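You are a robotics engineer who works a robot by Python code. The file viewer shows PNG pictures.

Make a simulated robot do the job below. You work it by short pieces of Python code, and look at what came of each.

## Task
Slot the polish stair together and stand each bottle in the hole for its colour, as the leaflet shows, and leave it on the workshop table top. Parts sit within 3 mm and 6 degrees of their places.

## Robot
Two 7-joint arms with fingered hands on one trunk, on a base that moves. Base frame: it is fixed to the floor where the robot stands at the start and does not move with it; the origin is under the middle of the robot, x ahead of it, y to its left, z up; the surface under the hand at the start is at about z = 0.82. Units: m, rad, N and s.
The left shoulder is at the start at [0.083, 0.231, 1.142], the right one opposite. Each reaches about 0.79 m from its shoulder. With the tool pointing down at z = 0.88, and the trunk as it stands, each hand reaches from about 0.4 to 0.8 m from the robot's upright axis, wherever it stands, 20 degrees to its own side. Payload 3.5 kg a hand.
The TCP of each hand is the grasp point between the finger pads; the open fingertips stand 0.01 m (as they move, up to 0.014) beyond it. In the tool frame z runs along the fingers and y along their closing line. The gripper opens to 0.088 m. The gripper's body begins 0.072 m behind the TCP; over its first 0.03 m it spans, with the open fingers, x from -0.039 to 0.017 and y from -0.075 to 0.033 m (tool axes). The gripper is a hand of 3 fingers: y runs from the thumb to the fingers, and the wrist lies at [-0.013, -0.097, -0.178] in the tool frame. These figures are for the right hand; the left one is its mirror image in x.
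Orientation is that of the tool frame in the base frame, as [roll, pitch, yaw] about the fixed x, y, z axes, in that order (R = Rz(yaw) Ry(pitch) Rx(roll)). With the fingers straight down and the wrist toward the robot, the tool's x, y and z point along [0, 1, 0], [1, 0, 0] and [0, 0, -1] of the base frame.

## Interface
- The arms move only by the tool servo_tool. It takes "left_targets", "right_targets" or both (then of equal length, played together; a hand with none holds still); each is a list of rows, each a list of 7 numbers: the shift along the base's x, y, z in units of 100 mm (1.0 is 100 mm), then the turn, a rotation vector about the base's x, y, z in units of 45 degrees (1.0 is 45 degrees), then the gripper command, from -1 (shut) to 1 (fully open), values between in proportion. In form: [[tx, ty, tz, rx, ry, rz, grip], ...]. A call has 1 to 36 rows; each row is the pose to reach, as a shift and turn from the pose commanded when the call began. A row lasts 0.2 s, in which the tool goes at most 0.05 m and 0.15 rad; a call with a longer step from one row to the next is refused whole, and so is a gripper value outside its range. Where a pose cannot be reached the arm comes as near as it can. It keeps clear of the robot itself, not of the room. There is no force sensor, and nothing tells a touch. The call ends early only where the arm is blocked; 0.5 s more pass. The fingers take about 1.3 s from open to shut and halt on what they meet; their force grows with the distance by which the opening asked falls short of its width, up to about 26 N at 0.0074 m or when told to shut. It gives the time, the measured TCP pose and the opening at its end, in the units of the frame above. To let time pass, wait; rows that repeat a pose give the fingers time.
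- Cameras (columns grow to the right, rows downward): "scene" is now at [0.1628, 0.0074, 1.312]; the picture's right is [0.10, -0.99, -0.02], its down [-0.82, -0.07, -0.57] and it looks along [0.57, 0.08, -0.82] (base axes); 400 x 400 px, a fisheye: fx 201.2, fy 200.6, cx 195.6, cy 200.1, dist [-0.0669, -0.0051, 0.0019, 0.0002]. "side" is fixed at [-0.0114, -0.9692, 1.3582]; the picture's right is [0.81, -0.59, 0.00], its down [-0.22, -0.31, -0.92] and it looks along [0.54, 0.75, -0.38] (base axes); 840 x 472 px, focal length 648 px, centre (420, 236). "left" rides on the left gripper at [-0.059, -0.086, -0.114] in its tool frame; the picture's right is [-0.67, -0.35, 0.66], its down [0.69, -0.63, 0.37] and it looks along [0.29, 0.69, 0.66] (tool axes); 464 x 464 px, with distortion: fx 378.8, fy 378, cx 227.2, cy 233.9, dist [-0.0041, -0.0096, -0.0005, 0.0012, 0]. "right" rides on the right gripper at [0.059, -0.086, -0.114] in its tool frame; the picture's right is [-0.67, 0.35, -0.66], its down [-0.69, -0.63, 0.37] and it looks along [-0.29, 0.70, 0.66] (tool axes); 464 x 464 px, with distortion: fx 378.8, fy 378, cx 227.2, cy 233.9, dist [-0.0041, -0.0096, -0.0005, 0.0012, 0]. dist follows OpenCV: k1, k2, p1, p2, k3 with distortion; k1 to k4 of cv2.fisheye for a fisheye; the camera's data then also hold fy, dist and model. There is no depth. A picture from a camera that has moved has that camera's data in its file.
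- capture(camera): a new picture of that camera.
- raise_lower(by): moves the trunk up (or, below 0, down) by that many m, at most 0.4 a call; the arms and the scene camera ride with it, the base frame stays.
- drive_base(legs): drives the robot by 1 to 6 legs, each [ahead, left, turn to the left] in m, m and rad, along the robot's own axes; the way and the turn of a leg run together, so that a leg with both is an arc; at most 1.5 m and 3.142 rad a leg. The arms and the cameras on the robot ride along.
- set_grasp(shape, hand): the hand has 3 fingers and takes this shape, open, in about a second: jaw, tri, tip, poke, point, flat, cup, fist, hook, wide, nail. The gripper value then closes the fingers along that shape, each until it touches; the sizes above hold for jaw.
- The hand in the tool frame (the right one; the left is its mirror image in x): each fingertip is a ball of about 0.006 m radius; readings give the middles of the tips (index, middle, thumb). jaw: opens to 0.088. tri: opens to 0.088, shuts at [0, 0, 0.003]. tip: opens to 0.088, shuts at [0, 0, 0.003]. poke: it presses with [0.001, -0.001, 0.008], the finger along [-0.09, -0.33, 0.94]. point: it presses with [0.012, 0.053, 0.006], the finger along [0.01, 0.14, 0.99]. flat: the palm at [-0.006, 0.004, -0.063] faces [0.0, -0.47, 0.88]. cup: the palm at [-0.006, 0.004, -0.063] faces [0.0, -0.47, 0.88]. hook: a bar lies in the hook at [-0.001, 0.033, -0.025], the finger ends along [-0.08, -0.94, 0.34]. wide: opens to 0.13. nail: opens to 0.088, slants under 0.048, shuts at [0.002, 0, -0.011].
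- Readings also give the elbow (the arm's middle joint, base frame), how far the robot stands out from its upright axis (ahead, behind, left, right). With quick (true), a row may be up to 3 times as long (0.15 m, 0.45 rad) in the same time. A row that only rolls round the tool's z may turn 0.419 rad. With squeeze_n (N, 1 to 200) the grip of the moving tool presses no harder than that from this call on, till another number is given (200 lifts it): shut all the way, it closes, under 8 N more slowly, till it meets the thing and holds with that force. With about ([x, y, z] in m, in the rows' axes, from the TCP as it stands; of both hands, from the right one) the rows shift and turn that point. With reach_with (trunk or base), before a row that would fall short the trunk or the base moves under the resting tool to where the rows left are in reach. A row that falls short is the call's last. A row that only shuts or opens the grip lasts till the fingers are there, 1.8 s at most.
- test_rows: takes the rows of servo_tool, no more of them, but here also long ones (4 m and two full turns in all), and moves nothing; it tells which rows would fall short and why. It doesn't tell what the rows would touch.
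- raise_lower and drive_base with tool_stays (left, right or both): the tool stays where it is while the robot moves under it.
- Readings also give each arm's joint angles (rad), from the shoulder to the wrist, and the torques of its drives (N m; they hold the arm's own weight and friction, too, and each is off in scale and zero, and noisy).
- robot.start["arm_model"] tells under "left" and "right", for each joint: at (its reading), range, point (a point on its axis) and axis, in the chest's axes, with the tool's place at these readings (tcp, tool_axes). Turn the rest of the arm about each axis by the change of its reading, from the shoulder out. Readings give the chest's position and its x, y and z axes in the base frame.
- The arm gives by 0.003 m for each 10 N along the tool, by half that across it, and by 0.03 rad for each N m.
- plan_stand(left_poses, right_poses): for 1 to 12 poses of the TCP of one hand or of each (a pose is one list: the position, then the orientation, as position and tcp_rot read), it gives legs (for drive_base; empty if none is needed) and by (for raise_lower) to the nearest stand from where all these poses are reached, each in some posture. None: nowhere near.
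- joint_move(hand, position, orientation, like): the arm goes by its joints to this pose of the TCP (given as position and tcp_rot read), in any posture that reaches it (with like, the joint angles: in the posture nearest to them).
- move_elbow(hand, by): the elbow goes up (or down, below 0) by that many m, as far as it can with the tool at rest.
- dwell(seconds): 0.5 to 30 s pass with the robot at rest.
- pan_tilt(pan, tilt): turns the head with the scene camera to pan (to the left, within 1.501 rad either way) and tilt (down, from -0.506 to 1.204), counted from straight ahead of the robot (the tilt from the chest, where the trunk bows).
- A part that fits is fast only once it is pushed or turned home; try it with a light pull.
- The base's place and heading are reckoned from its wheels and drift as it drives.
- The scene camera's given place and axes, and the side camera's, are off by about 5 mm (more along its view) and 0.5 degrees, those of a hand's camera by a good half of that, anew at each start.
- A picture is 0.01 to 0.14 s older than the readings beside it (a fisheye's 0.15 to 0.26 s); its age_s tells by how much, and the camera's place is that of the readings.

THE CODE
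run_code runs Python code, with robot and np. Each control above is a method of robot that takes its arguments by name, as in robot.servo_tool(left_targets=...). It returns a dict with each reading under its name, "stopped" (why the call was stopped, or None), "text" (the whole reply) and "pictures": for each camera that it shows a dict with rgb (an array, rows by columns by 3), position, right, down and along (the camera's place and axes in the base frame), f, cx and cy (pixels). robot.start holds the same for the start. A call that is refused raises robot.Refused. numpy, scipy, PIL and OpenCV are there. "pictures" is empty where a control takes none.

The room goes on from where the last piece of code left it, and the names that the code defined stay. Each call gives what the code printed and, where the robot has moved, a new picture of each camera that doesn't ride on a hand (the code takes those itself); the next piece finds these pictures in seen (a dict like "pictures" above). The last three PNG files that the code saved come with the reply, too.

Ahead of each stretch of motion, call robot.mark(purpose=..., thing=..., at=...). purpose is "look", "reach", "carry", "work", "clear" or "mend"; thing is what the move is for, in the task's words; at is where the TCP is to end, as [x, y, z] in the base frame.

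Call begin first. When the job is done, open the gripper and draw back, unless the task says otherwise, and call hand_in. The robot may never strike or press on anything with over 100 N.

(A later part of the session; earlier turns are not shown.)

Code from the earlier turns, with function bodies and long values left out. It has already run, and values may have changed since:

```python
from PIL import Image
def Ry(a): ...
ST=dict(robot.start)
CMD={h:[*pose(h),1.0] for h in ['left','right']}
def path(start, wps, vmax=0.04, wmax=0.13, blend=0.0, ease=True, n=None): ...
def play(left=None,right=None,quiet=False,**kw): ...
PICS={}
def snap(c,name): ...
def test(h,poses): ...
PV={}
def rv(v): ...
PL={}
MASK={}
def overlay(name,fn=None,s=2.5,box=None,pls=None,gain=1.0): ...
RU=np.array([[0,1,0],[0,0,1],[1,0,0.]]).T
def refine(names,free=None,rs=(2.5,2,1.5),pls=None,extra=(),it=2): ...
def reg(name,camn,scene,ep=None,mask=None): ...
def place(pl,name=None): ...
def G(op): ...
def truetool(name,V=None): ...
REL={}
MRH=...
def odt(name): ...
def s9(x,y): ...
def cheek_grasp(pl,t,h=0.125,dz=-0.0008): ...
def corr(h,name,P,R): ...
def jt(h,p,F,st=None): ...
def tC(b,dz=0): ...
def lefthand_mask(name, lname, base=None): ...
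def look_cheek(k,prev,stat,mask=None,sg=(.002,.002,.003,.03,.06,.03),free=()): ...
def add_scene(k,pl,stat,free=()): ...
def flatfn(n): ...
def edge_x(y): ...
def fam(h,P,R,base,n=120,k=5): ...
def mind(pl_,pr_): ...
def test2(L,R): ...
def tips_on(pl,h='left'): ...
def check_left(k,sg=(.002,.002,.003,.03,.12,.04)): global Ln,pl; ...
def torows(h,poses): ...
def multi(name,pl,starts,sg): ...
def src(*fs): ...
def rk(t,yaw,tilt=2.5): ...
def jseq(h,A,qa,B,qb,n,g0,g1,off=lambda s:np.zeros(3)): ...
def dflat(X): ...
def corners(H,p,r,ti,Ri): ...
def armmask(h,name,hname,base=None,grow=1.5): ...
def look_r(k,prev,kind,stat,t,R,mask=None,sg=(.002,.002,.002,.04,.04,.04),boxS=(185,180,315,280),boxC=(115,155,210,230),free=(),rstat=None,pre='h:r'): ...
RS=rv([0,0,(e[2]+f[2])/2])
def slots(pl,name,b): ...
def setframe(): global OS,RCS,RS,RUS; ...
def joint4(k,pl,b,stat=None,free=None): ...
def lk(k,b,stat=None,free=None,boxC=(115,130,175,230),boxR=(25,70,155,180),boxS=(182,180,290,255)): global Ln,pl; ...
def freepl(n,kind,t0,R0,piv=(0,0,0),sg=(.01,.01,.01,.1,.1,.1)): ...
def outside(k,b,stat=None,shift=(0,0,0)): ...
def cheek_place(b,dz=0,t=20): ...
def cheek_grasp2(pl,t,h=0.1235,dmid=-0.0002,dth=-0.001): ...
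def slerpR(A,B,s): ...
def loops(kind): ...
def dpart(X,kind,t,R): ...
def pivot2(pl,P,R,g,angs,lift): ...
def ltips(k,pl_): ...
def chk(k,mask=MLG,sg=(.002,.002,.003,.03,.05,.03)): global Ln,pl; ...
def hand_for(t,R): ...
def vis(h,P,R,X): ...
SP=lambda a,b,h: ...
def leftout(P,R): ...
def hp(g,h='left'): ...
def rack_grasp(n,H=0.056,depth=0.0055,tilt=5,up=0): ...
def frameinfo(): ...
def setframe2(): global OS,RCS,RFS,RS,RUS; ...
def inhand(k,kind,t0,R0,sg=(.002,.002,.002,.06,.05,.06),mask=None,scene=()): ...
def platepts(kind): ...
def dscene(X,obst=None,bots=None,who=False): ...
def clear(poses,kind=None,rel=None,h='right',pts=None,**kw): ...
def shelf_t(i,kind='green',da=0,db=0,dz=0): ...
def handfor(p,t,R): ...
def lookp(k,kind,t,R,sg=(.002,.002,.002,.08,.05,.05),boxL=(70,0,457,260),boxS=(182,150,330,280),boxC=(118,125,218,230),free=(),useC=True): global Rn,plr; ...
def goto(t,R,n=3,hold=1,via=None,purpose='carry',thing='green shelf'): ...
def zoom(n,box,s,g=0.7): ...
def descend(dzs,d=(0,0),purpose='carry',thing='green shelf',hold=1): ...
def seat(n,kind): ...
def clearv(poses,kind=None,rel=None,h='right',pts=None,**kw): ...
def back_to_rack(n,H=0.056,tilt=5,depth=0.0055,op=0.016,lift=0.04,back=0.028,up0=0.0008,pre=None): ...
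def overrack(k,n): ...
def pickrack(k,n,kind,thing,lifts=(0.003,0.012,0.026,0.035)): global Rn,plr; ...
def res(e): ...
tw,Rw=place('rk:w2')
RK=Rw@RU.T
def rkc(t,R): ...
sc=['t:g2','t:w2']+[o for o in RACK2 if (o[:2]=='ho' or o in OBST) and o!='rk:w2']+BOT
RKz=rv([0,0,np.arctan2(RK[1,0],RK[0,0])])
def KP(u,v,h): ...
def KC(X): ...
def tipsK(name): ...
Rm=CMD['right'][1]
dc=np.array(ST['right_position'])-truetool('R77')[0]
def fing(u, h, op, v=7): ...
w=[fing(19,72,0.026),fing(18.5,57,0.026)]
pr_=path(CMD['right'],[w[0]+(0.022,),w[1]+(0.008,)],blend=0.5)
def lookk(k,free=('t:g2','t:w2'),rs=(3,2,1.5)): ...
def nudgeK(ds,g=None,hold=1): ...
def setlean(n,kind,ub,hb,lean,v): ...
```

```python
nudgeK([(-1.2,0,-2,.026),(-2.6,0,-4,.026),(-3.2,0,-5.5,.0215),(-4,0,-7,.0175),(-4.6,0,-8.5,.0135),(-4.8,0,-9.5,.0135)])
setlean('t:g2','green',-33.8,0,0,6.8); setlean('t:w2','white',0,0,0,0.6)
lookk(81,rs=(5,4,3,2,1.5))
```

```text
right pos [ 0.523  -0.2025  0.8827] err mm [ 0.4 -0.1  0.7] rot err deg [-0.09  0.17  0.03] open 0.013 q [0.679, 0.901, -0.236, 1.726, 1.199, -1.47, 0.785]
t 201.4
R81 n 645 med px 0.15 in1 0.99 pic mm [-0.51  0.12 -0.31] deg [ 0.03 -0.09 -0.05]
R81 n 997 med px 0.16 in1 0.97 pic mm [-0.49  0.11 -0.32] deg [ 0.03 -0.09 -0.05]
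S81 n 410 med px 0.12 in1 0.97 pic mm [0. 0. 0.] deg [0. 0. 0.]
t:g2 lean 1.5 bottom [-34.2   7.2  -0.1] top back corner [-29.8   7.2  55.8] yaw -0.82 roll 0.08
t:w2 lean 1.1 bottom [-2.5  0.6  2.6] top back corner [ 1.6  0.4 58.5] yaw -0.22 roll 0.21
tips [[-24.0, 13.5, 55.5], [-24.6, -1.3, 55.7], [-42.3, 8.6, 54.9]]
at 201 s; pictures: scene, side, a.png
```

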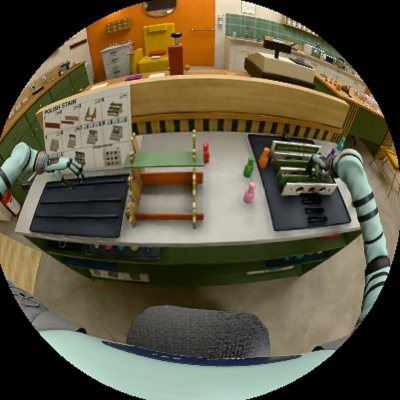

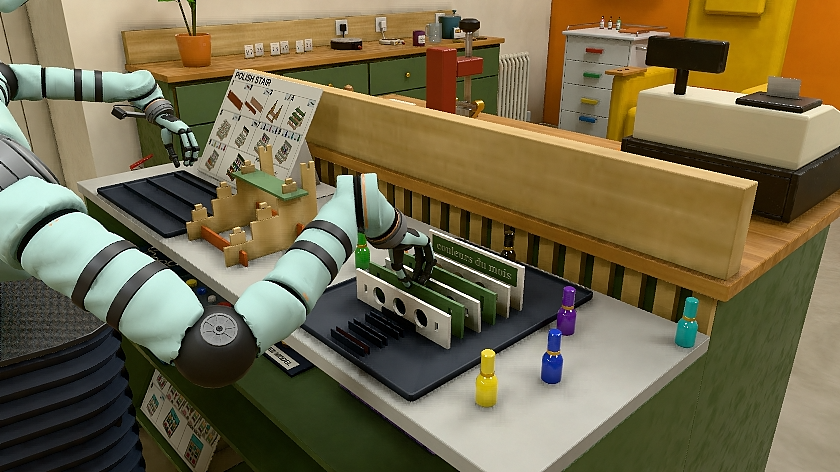

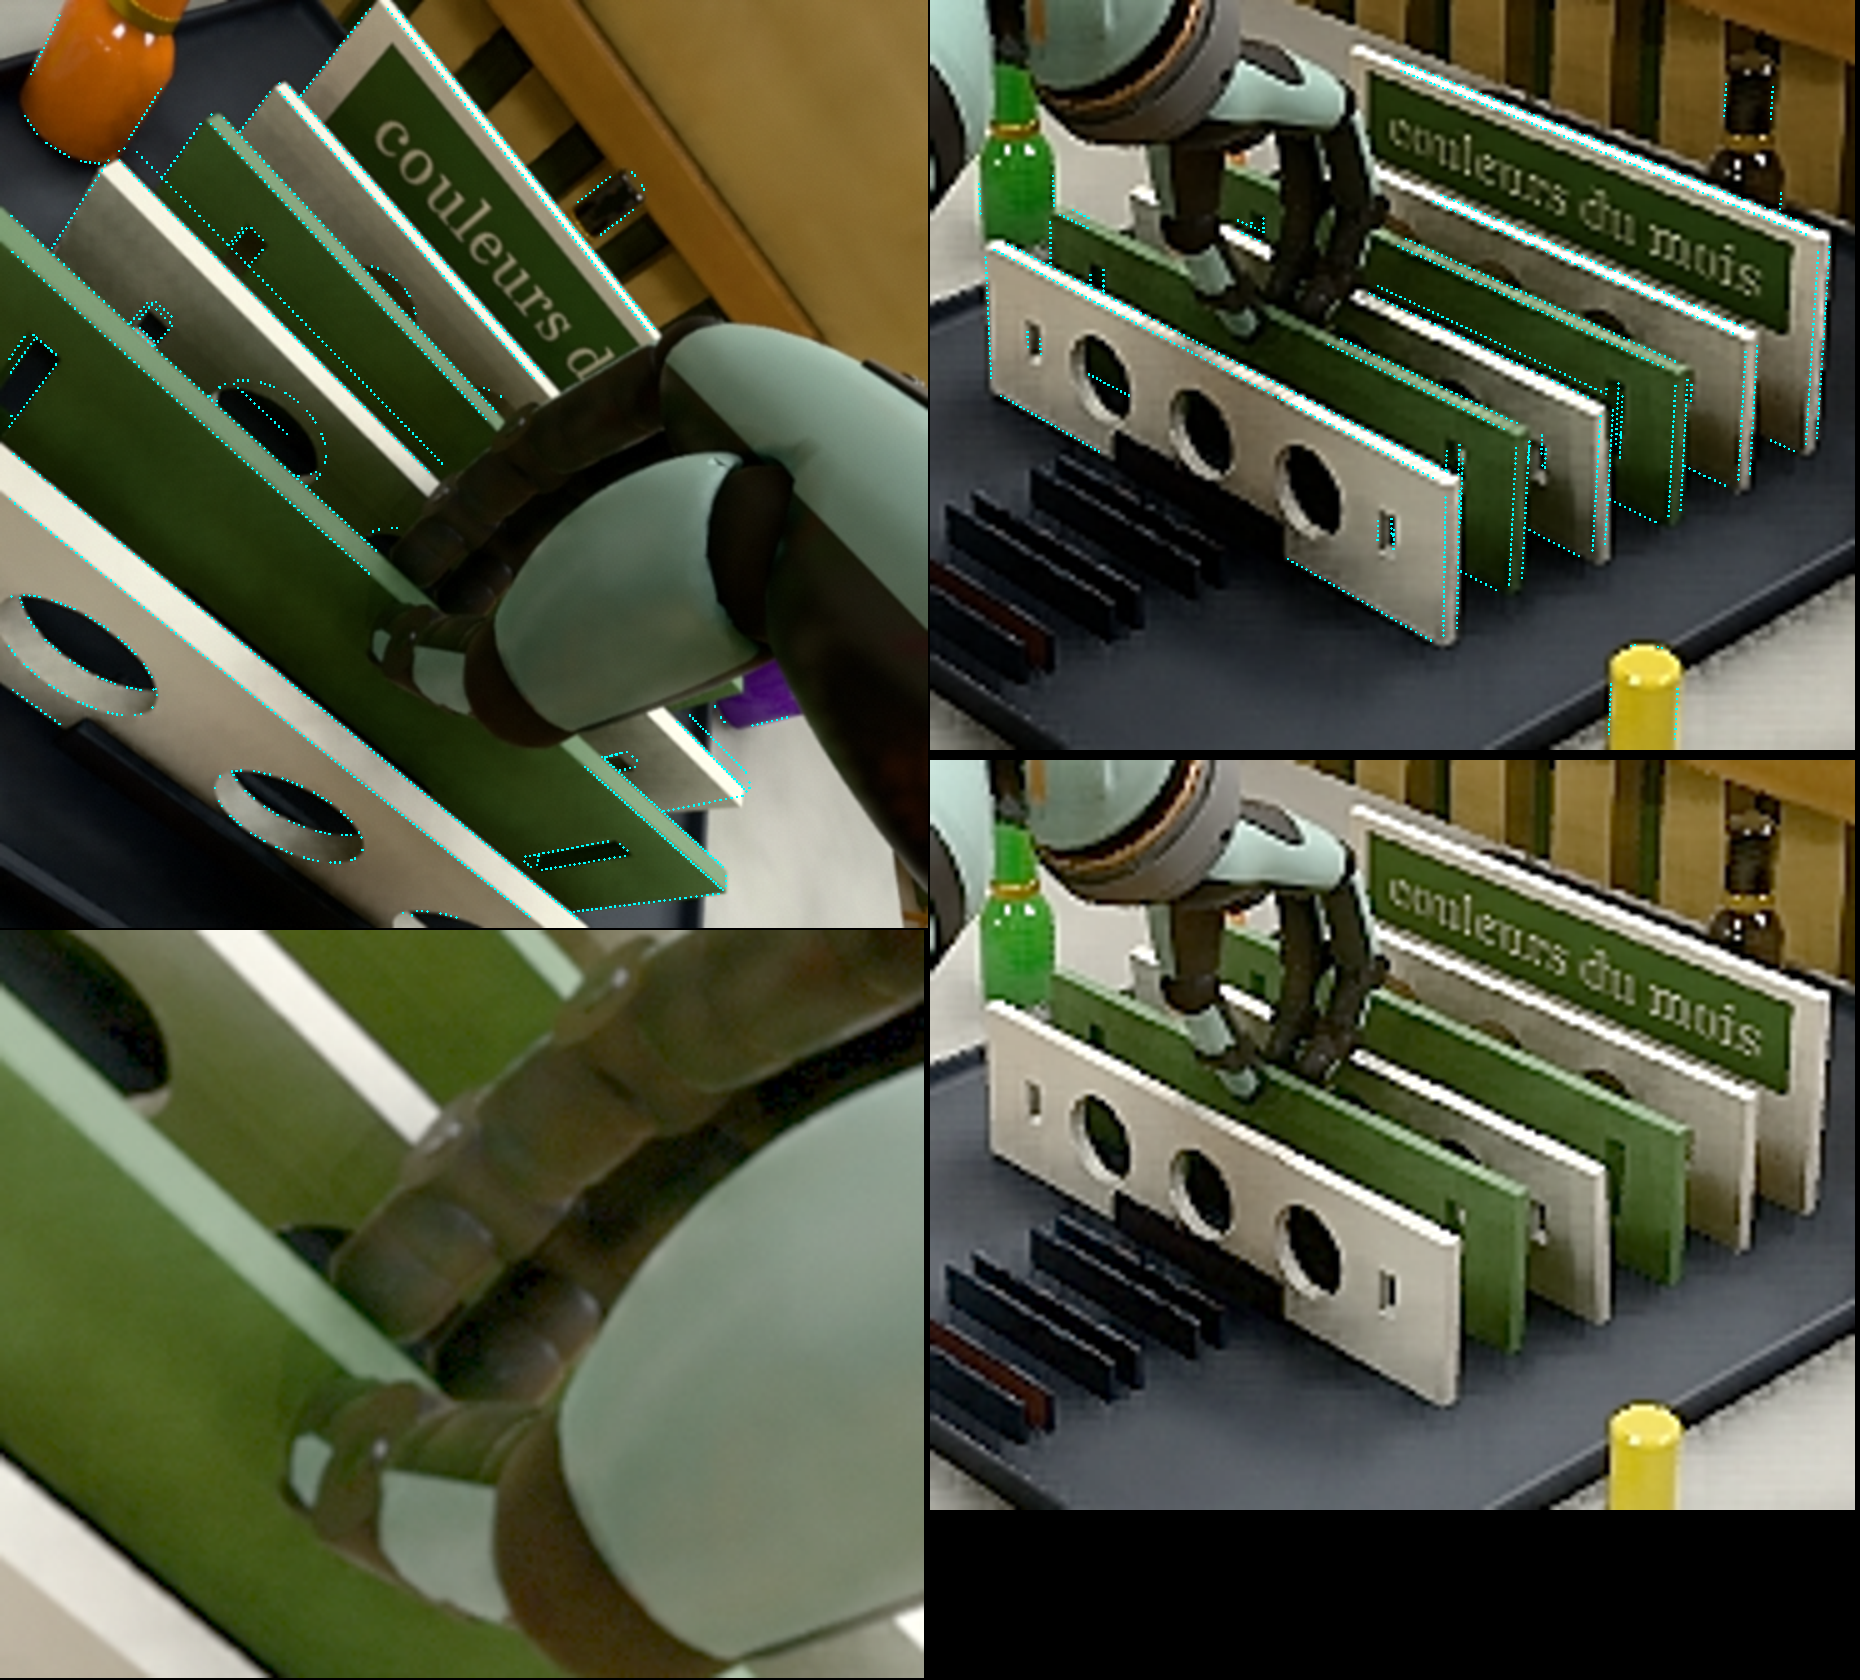

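```python
nudgeK([(1.5,0,-1,.018),(2.2,0,-3.3,.018),(0.8,0,-5.5,.012),(0.2,0,-8.5,.012),(0.2,0,-10.8,.012)])
setlean('t:g2','green',-33.8,0,0,7); setlean('t:w2','white',0,0,0,0.6)
lookk(82,rs=(5,4,3,2,1.5)); print(ST['right_fingertips'])
```

```text
right pos [ 0.5235 -0.2015  0.8693] err mm [ 0.7  0.8 -1.9] rot err deg [-0.09  0.17  0.03] open 0.0116 q [0.661, 0.887, -0.243, 1.716, 1.171, -1.438, 0.768]
t 203.1
R82 n 655 med px 0.15 in1 0.98 pic mm [ 1.17 -0.01  0.2 ] deg [ 0.03 -0.1  -0.03]
R82 n 1103 med px 0.16 in1 0.99 pic mm [ 1.11 -0.01  0.22] deg [ 0.04 -0.13 -0.02]
S82 n 385 med px 0.13 in1 0.98 pic mm [0. 0. 0.] deg [0. 0. 0.]
t:g2 lean 0.1 bottom [-34.    6.7  -0.3] top back corner [-30.9   6.8  55.7] yaw -0.46 roll -0.09
t:w2 lean 0.0 bottom [ 0.9  0.3 -0.1] top back corner [ 3.9  0.4 55.9] yaw 0.11 roll -0.05
tips [[-22.6, 14.3, 43.2], [-23.2, -0.8, 42.2], [-46.6, 8.3, 40.4]]
[[0.0059, 0.0118, 0.0024], [-0.0092, 0.0111, 0.0033], [-0.0001, -0.0124, 0.003]]
at 203 s; pictures: scene, side, a.png
```

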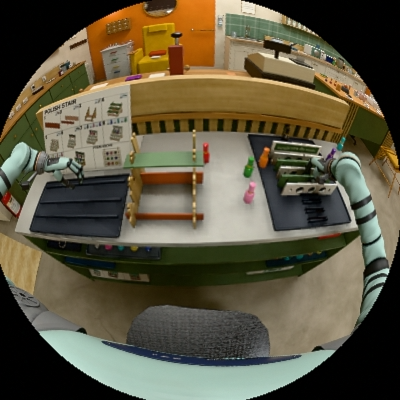

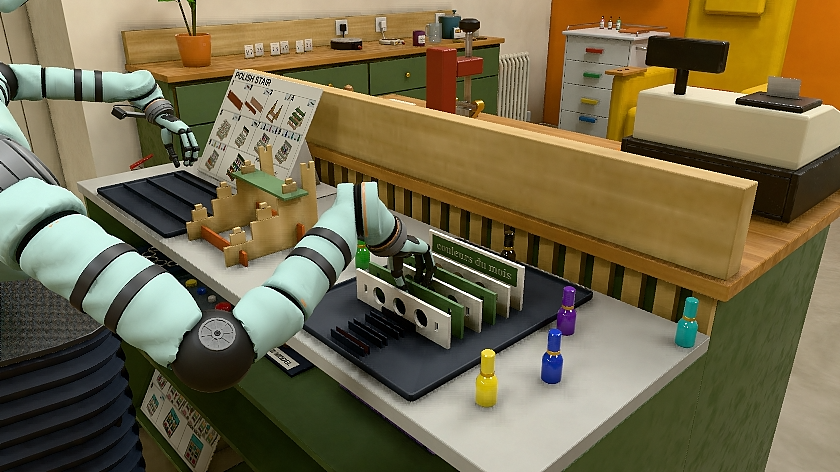

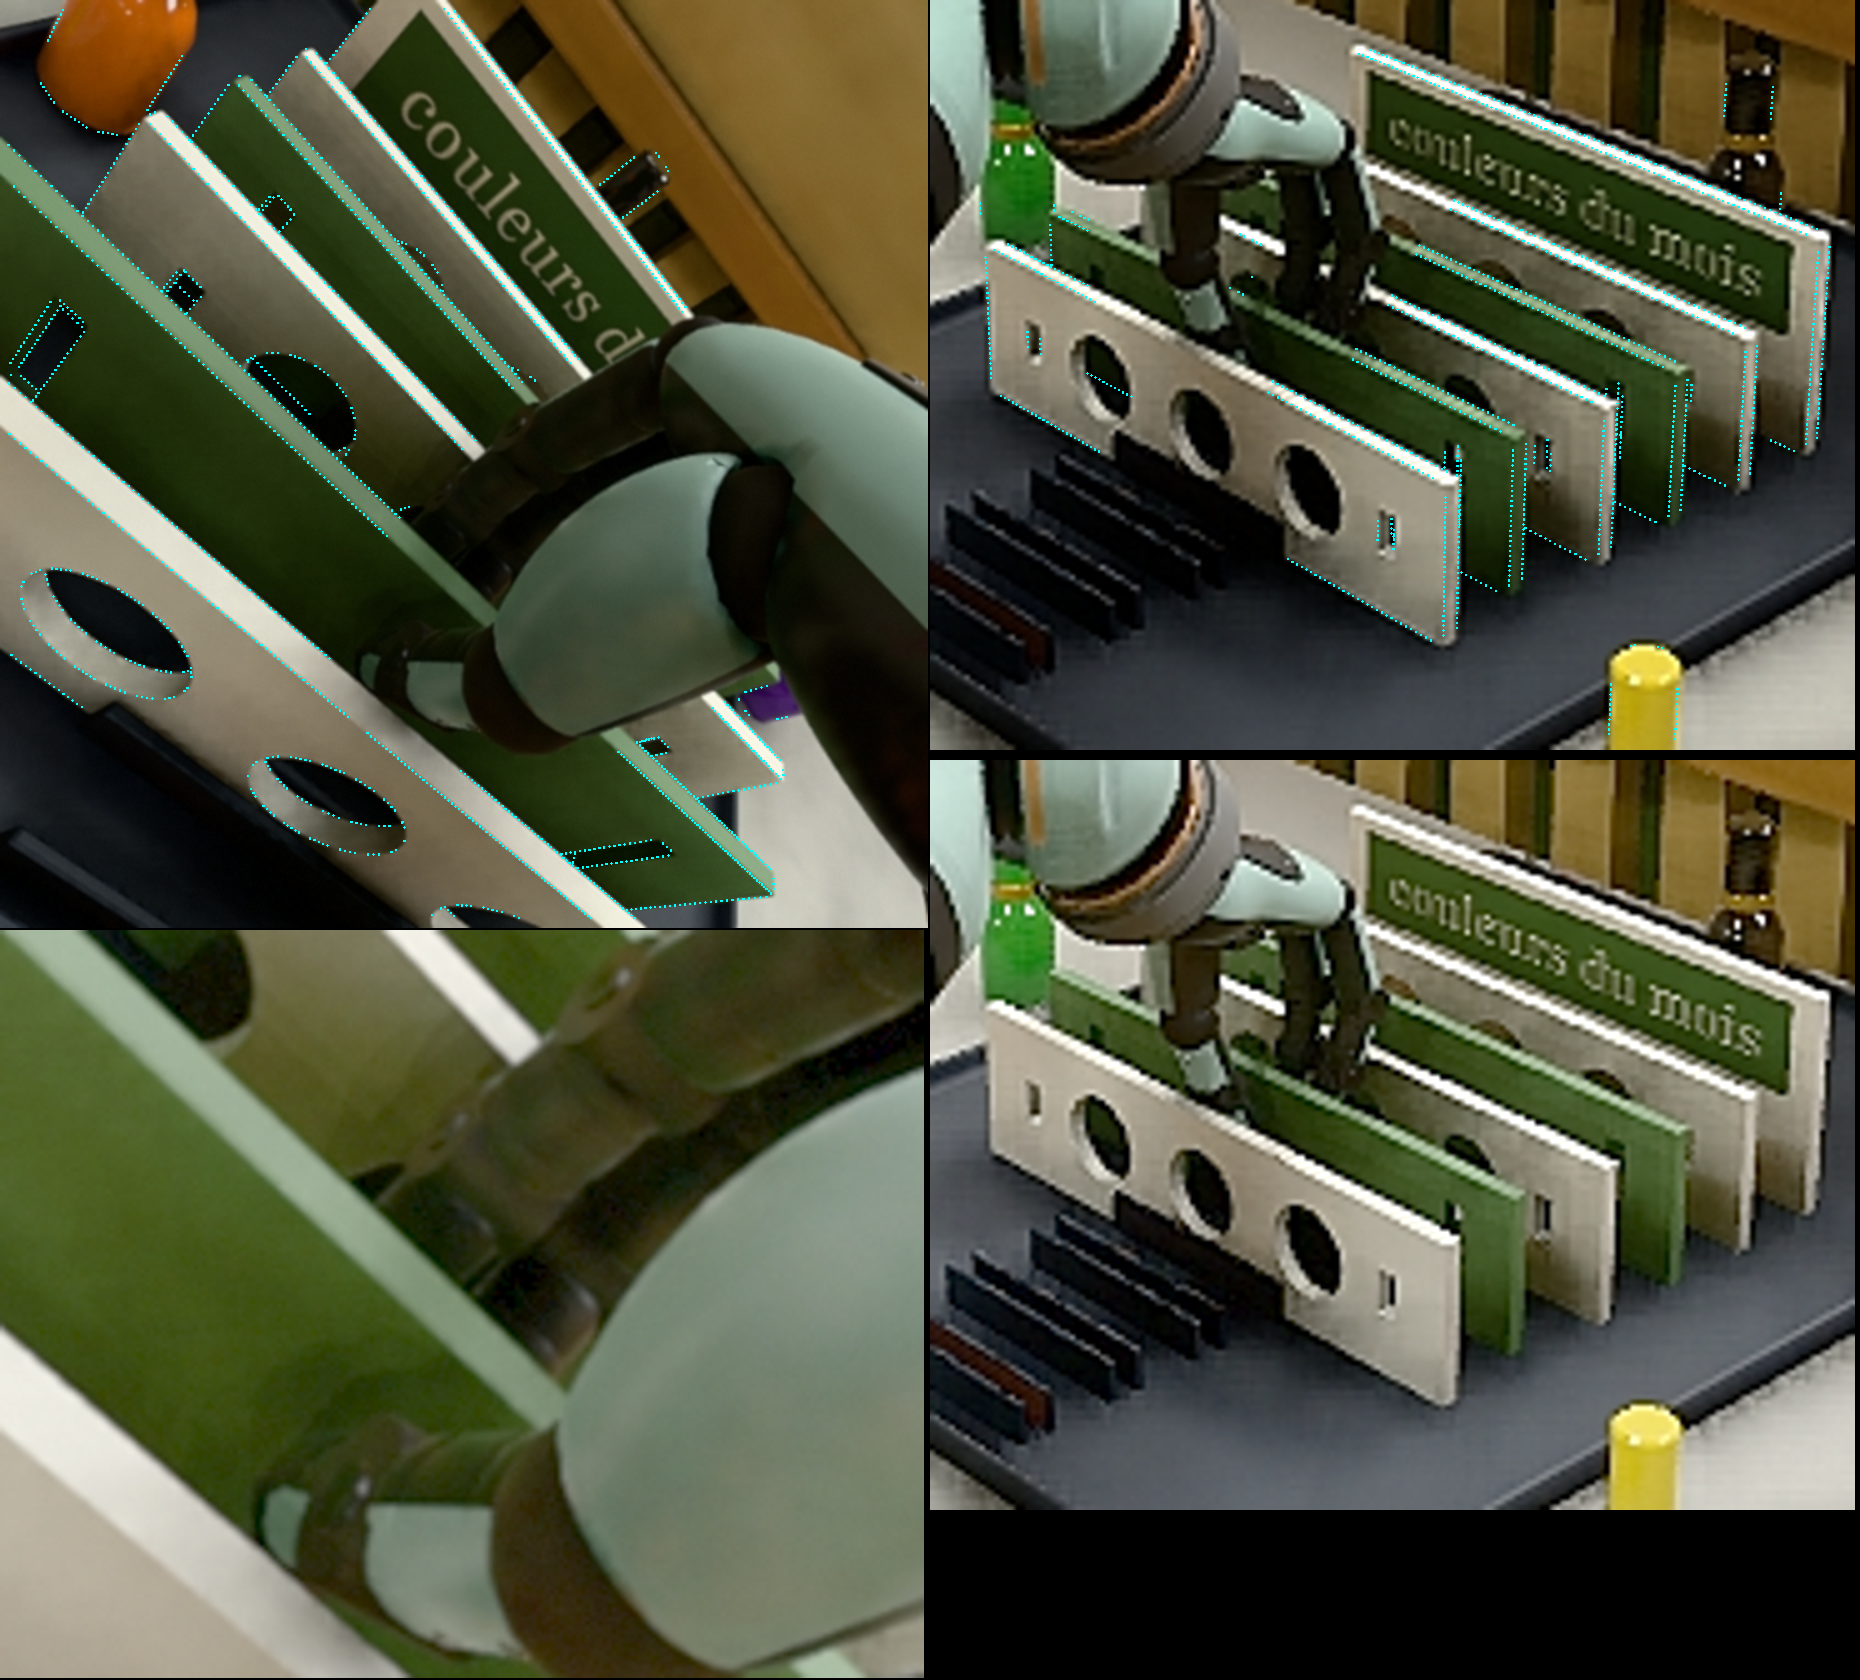

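```python
PL['rk:w2']=PL['t:w2']
P0,R0_,_=CMD['right']; g=G(0.0032)
Pt,Rt=truetool('R82'); t,R=place('t:g2'); ti0,Ri0=Rt.T@(t-Pt),Rt.T@R
robot.mark(purpose='reach',thing='middle green shelf',at=[float(x) for x in P0])
play(right=[(P0,R0_,g)]); print(ST['right_fingertips'])
P1=P0+RKz@[0.0005,0,0.022]
robot.mark(purpose='carry',thing='middle green shelf',at=[float(x) for x in P1])
play(right=[(P0+(P1-P0)*s,R0_,g) for s in(0.12,0.3,0.5,0.75,1.0)])
Rn,plr=inhand(83,'green',ti0,Ri0)
```

```text
right pos [ 0.5237 -0.2015  0.8691] err mm [ 0.9  0.8 -2.1] rot err deg [-0.09  0.17  0.03] open 0.0072 q [0.661, 0.887, -0.243, 1.716, 1.171, -1.438, 0.768]
t 204.1
[[0.0043, 0.0069, 0.0024], [-0.0094, 0.0077, 0.0016], [0.0004, -0.006, 0.001]]
right pos [ 0.5245 -0.2017  0.8925] err mm [ 1.2  0.6 -0.7] rot err deg [-0.09  0.17  0.03] open 0.0062 q [0.698, 0.913, -0.236, 1.728, 1.223, -1.491, 0.798]
t 205.5
coarse 0.1
R83 n 368 med px 0.22 in1 0.99 pic mm [0. 0. 0.] deg [0. 0. 0.]
h:r83 mm [ 0.2   0.35 -0.7 ] deg [ 0.46  1.44 -0.46]
tips in part frame [[6.4, 41.7, 6.2], [-7.6, 42.5, 6.9], [1.0, 42.3, -7.4]]
in hand mm [-0.3 -3.5 44. ] deg about tool xyz [ 5.76  1.46 -1.08] [[0.0052, 0.0067, 0.0029], [-0.0088, 0.0077, 0.0026], [-0.0005, -0.0066, 0.0011]]
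at 205 s; pictures: scene, side, a.png
```

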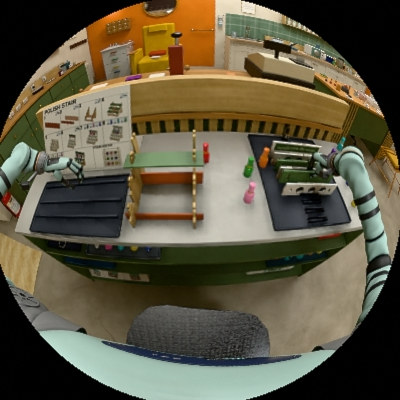

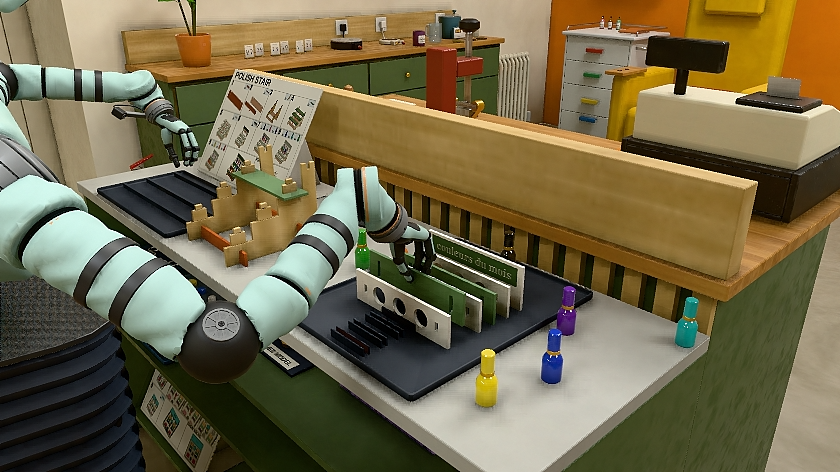

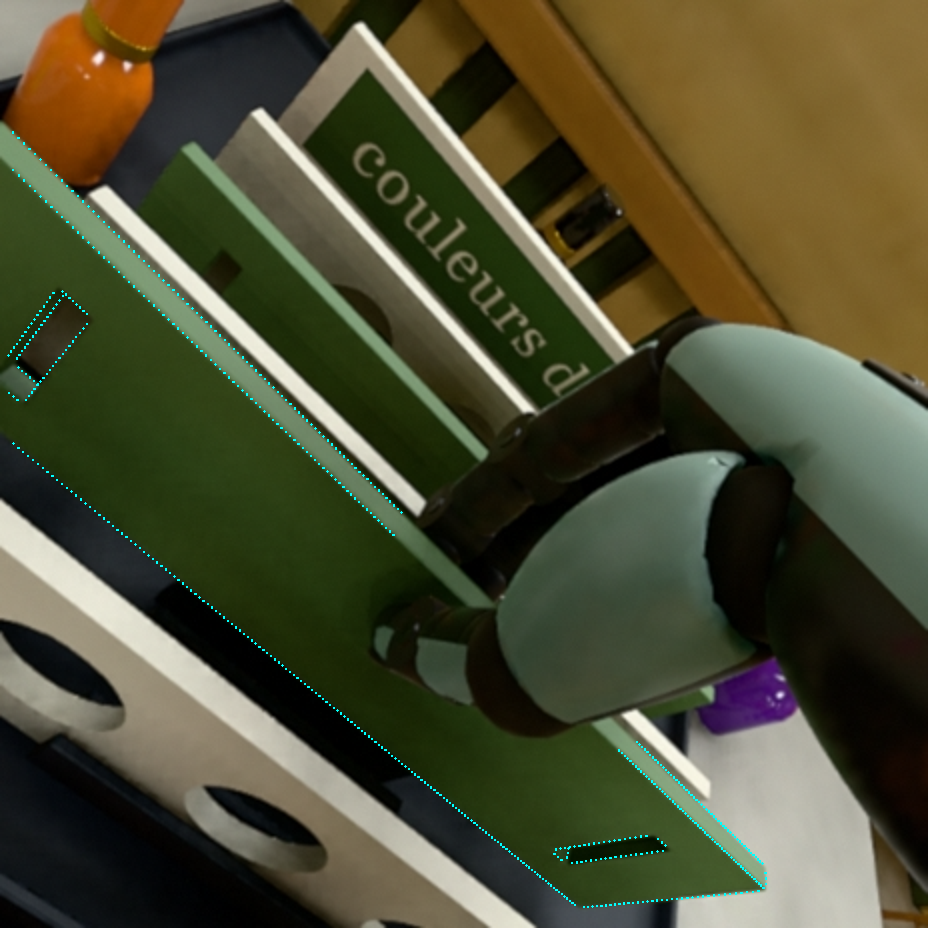

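```python
QST=[1.5,0,-1.3,1.7,1.2,-2.0,-0.2]
def to_stair(t,R,kind,up=0.052,pb=(-0.025,-0.01,0.028),qb=QST,off=(-0.02,0,0.06),need=0.018):
    P0,R0_,g=CMD['right']; Ph,Rh=handfor(plr,t,R)
    Pa0=P0+[0,0,0.02]; Pa=P0+[-0.012,0,up]; Pb=Ph+RS@np.array(pb)
    wp,qa,qb=jseq('right',(Pa,R0_),ST['right_joint angles'],(Pb,Rh),qb,10,g,g,off=lambda s:np.array(off)*np.sin(np.pi*s))
    pr_=path(CMD['right'],[(Pa0,R0_,g,0.02),(Pa,R0_,g)]+wp+[(Ph,Rh,g,0.018)],wmax=0.14,blend=0.6); pr_+=[pr_[-1]]
    print(len(pr_),np.round(qb,2)); clear(pr_,kind,REL[plr](PV)); r=test('right',pr_); return pr_,Ph,'every row' in r['text']
pr_,Ph,ok=to_stair(shelf_t(1,da=-0.011,dz=0.044),RFS,'green')
```

```text
30 [ 1.65  0.17 -1.33  1.88  1.44 -2.26 -0.52]
21hrk:w1 21prk:w1 20prk:w1 17prk:w1 20prk:w1 27prk:w1 21p:pink 22p:pink 22p:pink 22p:pink 24p:pink 29p:pink 35p:pink 43p:pink 50p:pink 57p:pink 50ps:cR 33ps:cR 31ps:cR 31ps:cR 34ps:cR 39ps:cR 38ps:cR 36ps:cR 36ps:cR 36ps:cR 26ps:cL 16ps:cL 11ps:cL 11ps:cL
every row is in reach
at 205 s; pictures: scene, side
```

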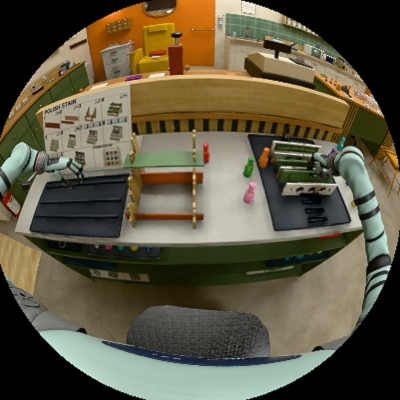

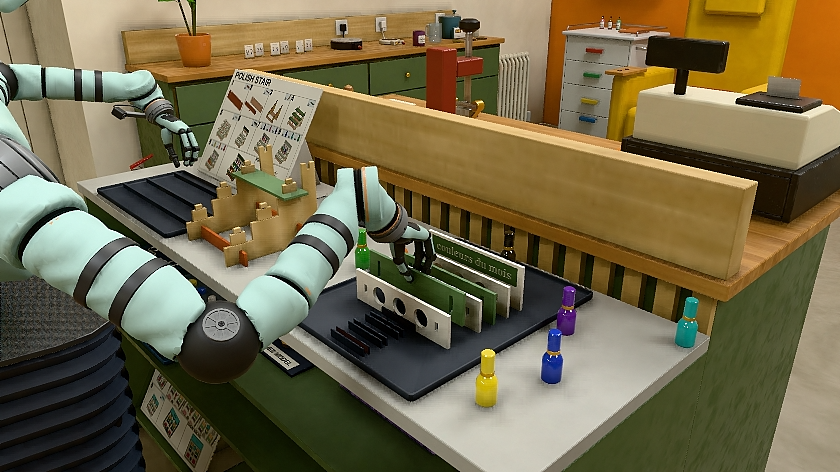

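```python
pr_,Ph,ok=to_stair(shelf_t(1,da=-0.011,dz=0.044),RFS,'green',up=0.058,off=(-0.02,0,0.065)); assert ok
robot.mark(purpose='carry',thing='middle green shelf',at=[float(x) for x in Ph])
play(right=pr_)
lookp(84,'green',shelf_t(1),RFS,boxL=(60,40,460,340),boxS=(170,150,330,285),boxC=(110,135,218,245)); print(ST['right_opening'],ST['right_elbow'])
```

```text
30 [ 1.65  0.17 -1.33  1.88  1.44 -2.26 -0.52]
21hrk:w1 21prk:w1 24prk:w1 24prk:w1 26prk:w1 31p:pink 23p:pink 24p:pink 26p:pink 28p:pink 31p:pink 35p:pink 41p:pink 47p:pink 54p:pink 60p:pink 56ps:cR 38ps:cR 34ps:cR 35ps:cR 36ps:cR 40ps:cR 40ps:cR 38ps:cR 37ps:cR 36ps:cR 26ps:cL 16ps:cL 11ps:cL 11ps:cL
every row is in reach
right pos [0.3945 0.2456 0.9451] err mm [ 1.2 -0.1 -0. ] rot err deg [0.16 0.07 0.03] open 0.0038 q [1.571, 0.136, -1.33, 1.772, 1.278, -2.15, -0.663]
t 212.6
coarse 0.09
R84 n 348 med px 0.15 in1 0.99 pic mm [0. 0. 0.] deg [0. 0. 0.]
h:r84 mm [ 0.04 -0.52  1.52] deg [-11.83   3.29   3.58]
L84 n 604 med px 0.28 in1 0.88 pic mm [ 1.53 -3.11  1.35] deg [0.36 0.01 0.03]
R84 n 752 med px 0.27 in1 0.84 pic mm [-0.65  0.64 -1.45] deg [ 0.04 -0.09  0.21]
L84 n 653 med px 0.32 in1 0.85 pic mm [ 1.53 -3.16  1.51] deg [0.36 0.   0.02]
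S84 n 230 med px 0.28 in1 0.93 pic mm [0. 0. 0.] deg [0. 0. 0.]
C84 n 124 med px 0.23 in1 0.97 pic mm [ 0.1  -0.07 -0.24] deg [-0.02 -0.01 -0.03]
tips in part frame [[6.4, 41.5, 7.4], [-7.2, 42.9, 7.5], [1.5, 45.3, -8.6]]
in hand deg [-6.03  4.82  2.16]
left slot off (a,b,h) [-3.94 -0.36 46.04]
right slot off (a,b,h) [-14.11   0.12  38.38]
rot deg [ 2.93 11.82 -3.15]
0.0038 [0.2979, -0.0472, 1.0632]
at 213 s; pictures: scene, side, a.png
```

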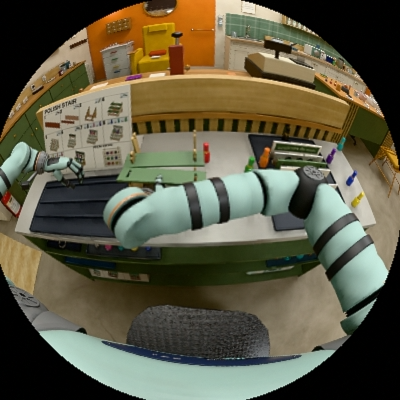

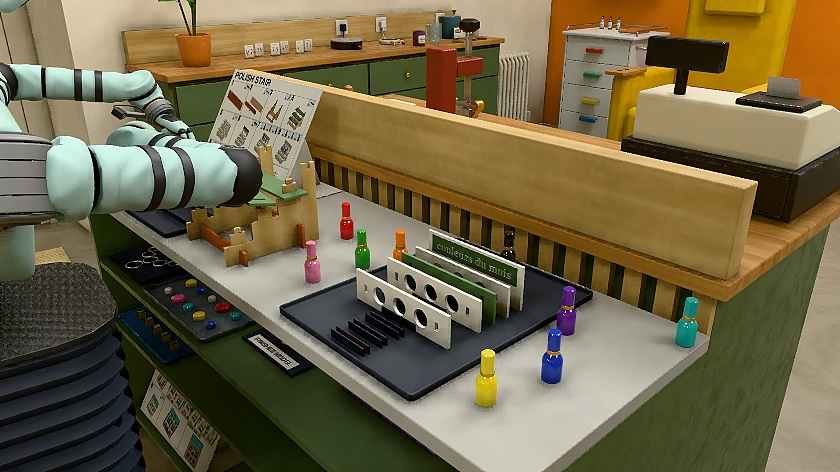

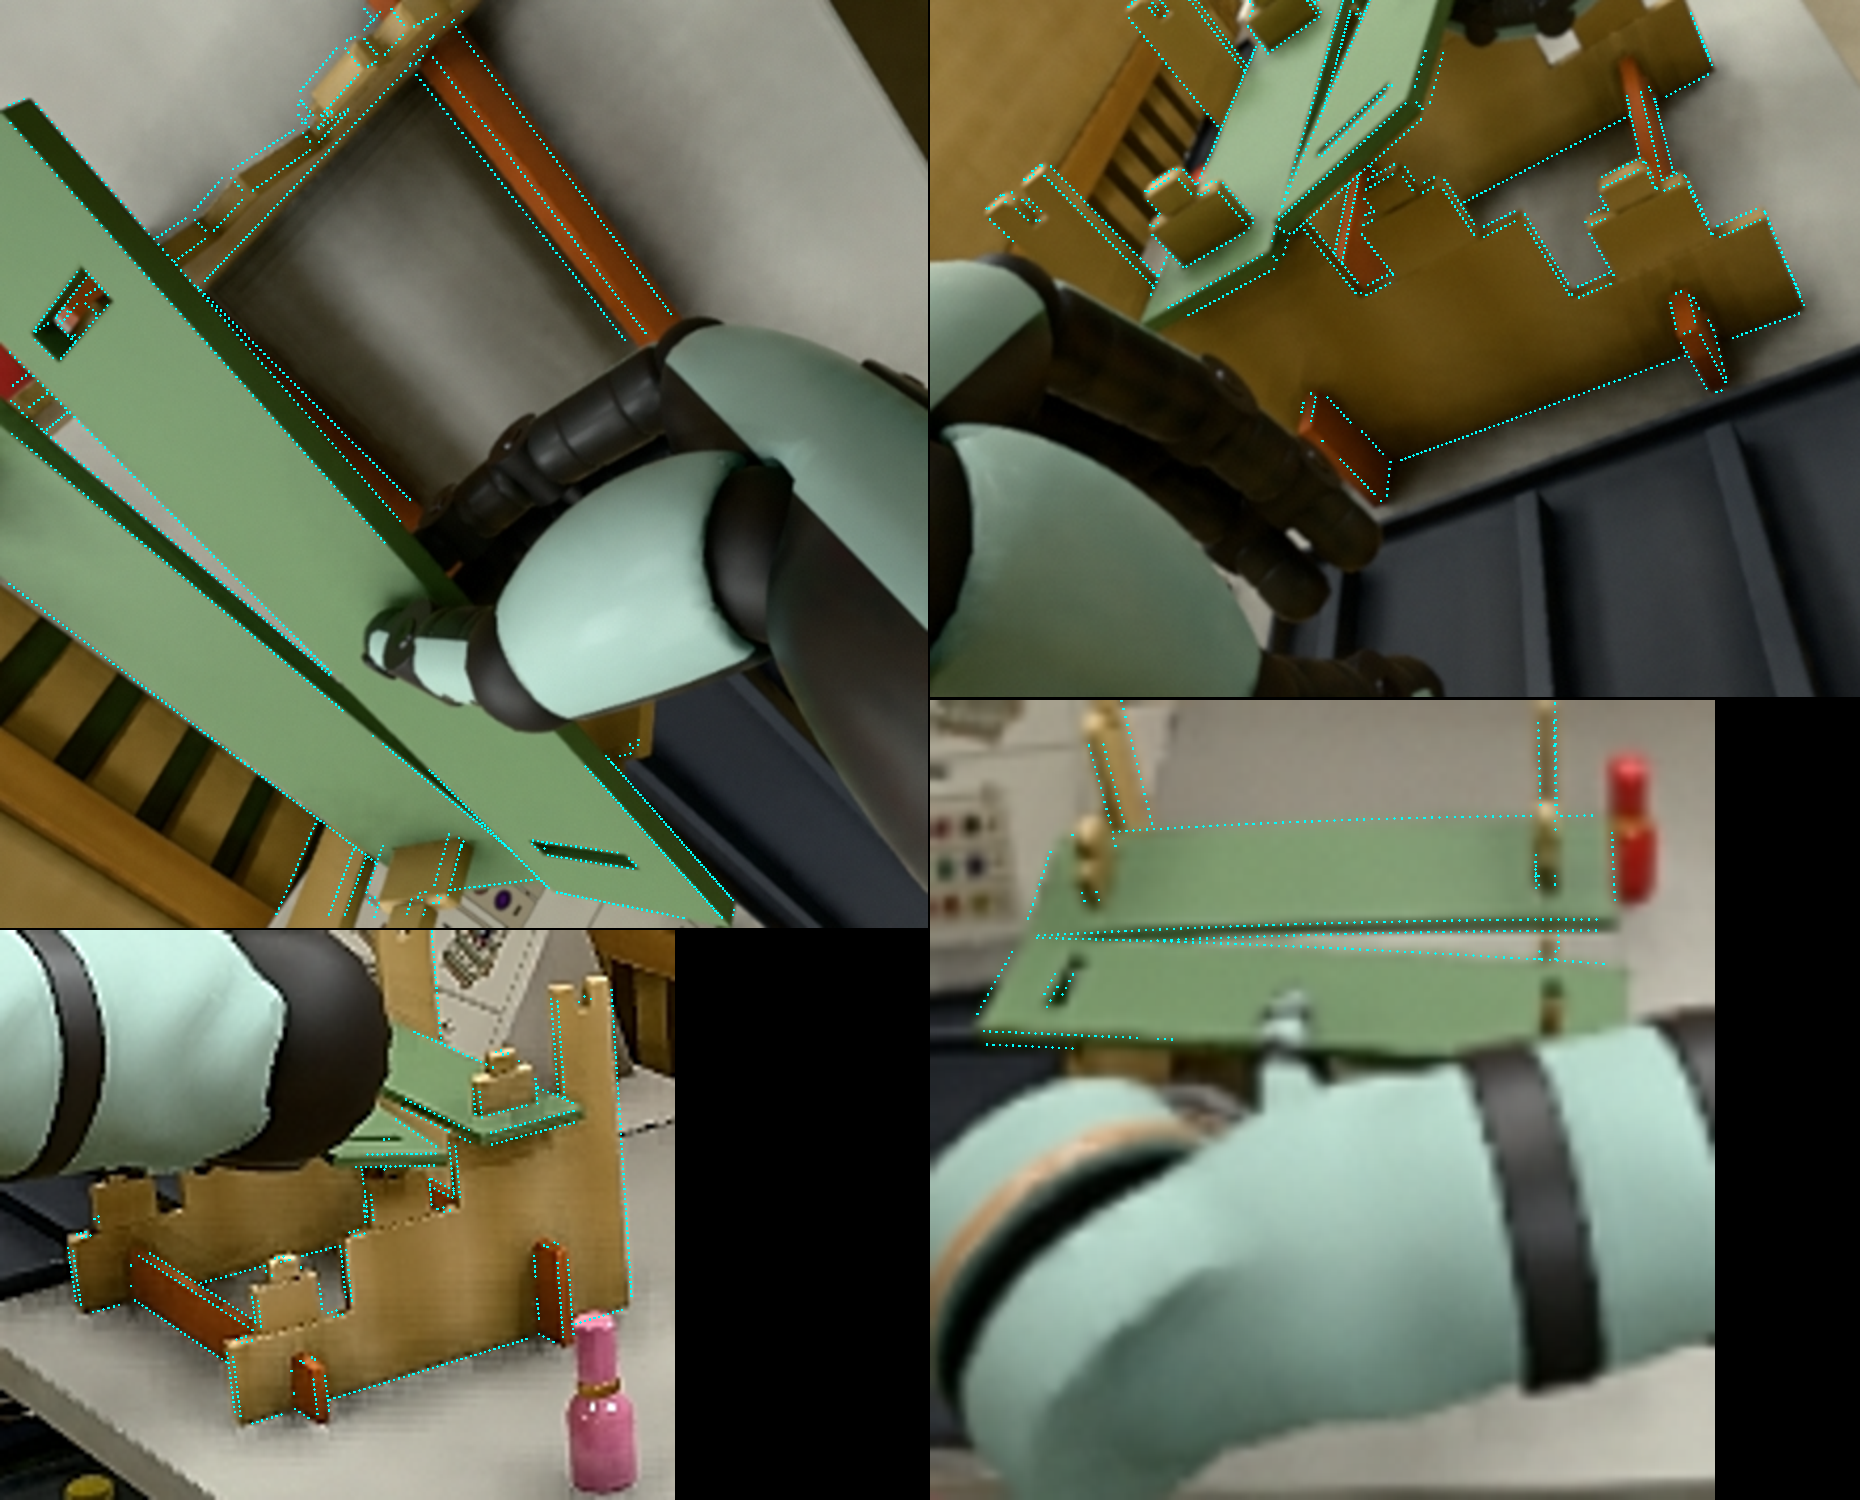

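```python
P0,R0_,_=CMD['right']
play(right=[(P0,R0_,-1.0)]*2)
BX=dict(boxL=(60,0,460,300),boxS=(170,150,330,285),boxC=(110,135,218,245))
lookp(85,'green',shelf_t(1),RFS,**BX); print(ST['right_opening'],ST['right_fingertips'])
```

```text
right pos [0.3946 0.2457 0.9452] err mm [1.3 0.  0.1] rot err deg [ 0.11  0.01 -0.03] open 0.0027 q [1.571, 0.136, -1.33, 1.772, 1.278, -2.15, -0.663]
t 213.5
coarse 0.11
R85 n 363 med px 0.17 in1 0.99 pic mm [0. 0. 0.] deg [0. 0. 0.]
h:r85 mm [ 0.79  1.39 -0.64] deg [ 9.56 -0.43  1.87]
L85 n 585 med px 0.27 in1 0.88 pic mm [ 1.55 -2.98  1.35] deg [0.34 0.02 0.03]
R85 n 671 med px 0.27 in1 0.87 pic mm [-1.    0.88 -1.71] deg [-0.01 -0.25  0.12]
L85 n 659 med px 0.26 in1 0.92 pic mm [ 1.59 -3.03  1.47] deg [0.35 0.02 0.02]
S85 n 228 med px 0.30 in1 0.93 pic mm [0. 0. 0.] deg [0. 0. 0.]
C85 n 109 med px 0.22 in1 0.93 pic mm [ 0.1  -0.02 -0.23] deg [-0.01 -0.01 -0.03]
tips in part frame [[5.0, 41.6, 5.1], [-5.6, 42.5, 5.9], [1.1, 44.1, -7.2]]
in hand deg [3.54 4.   4.48]
left slot off (a,b,h) [-5.46 -1.28 51.96]
right slot off (a,b,h) [-13.31  -0.33  35.87]
rot deg [ 5.49  2.43 -2.53]
0.0027 [[0.0042, 0.0068, 0.0035], [-0.0065, 0.0068, 0.0034], [0.0011, -0.0056, 0.0005]]
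at 214 s; pictures: scene, side, a.png
```

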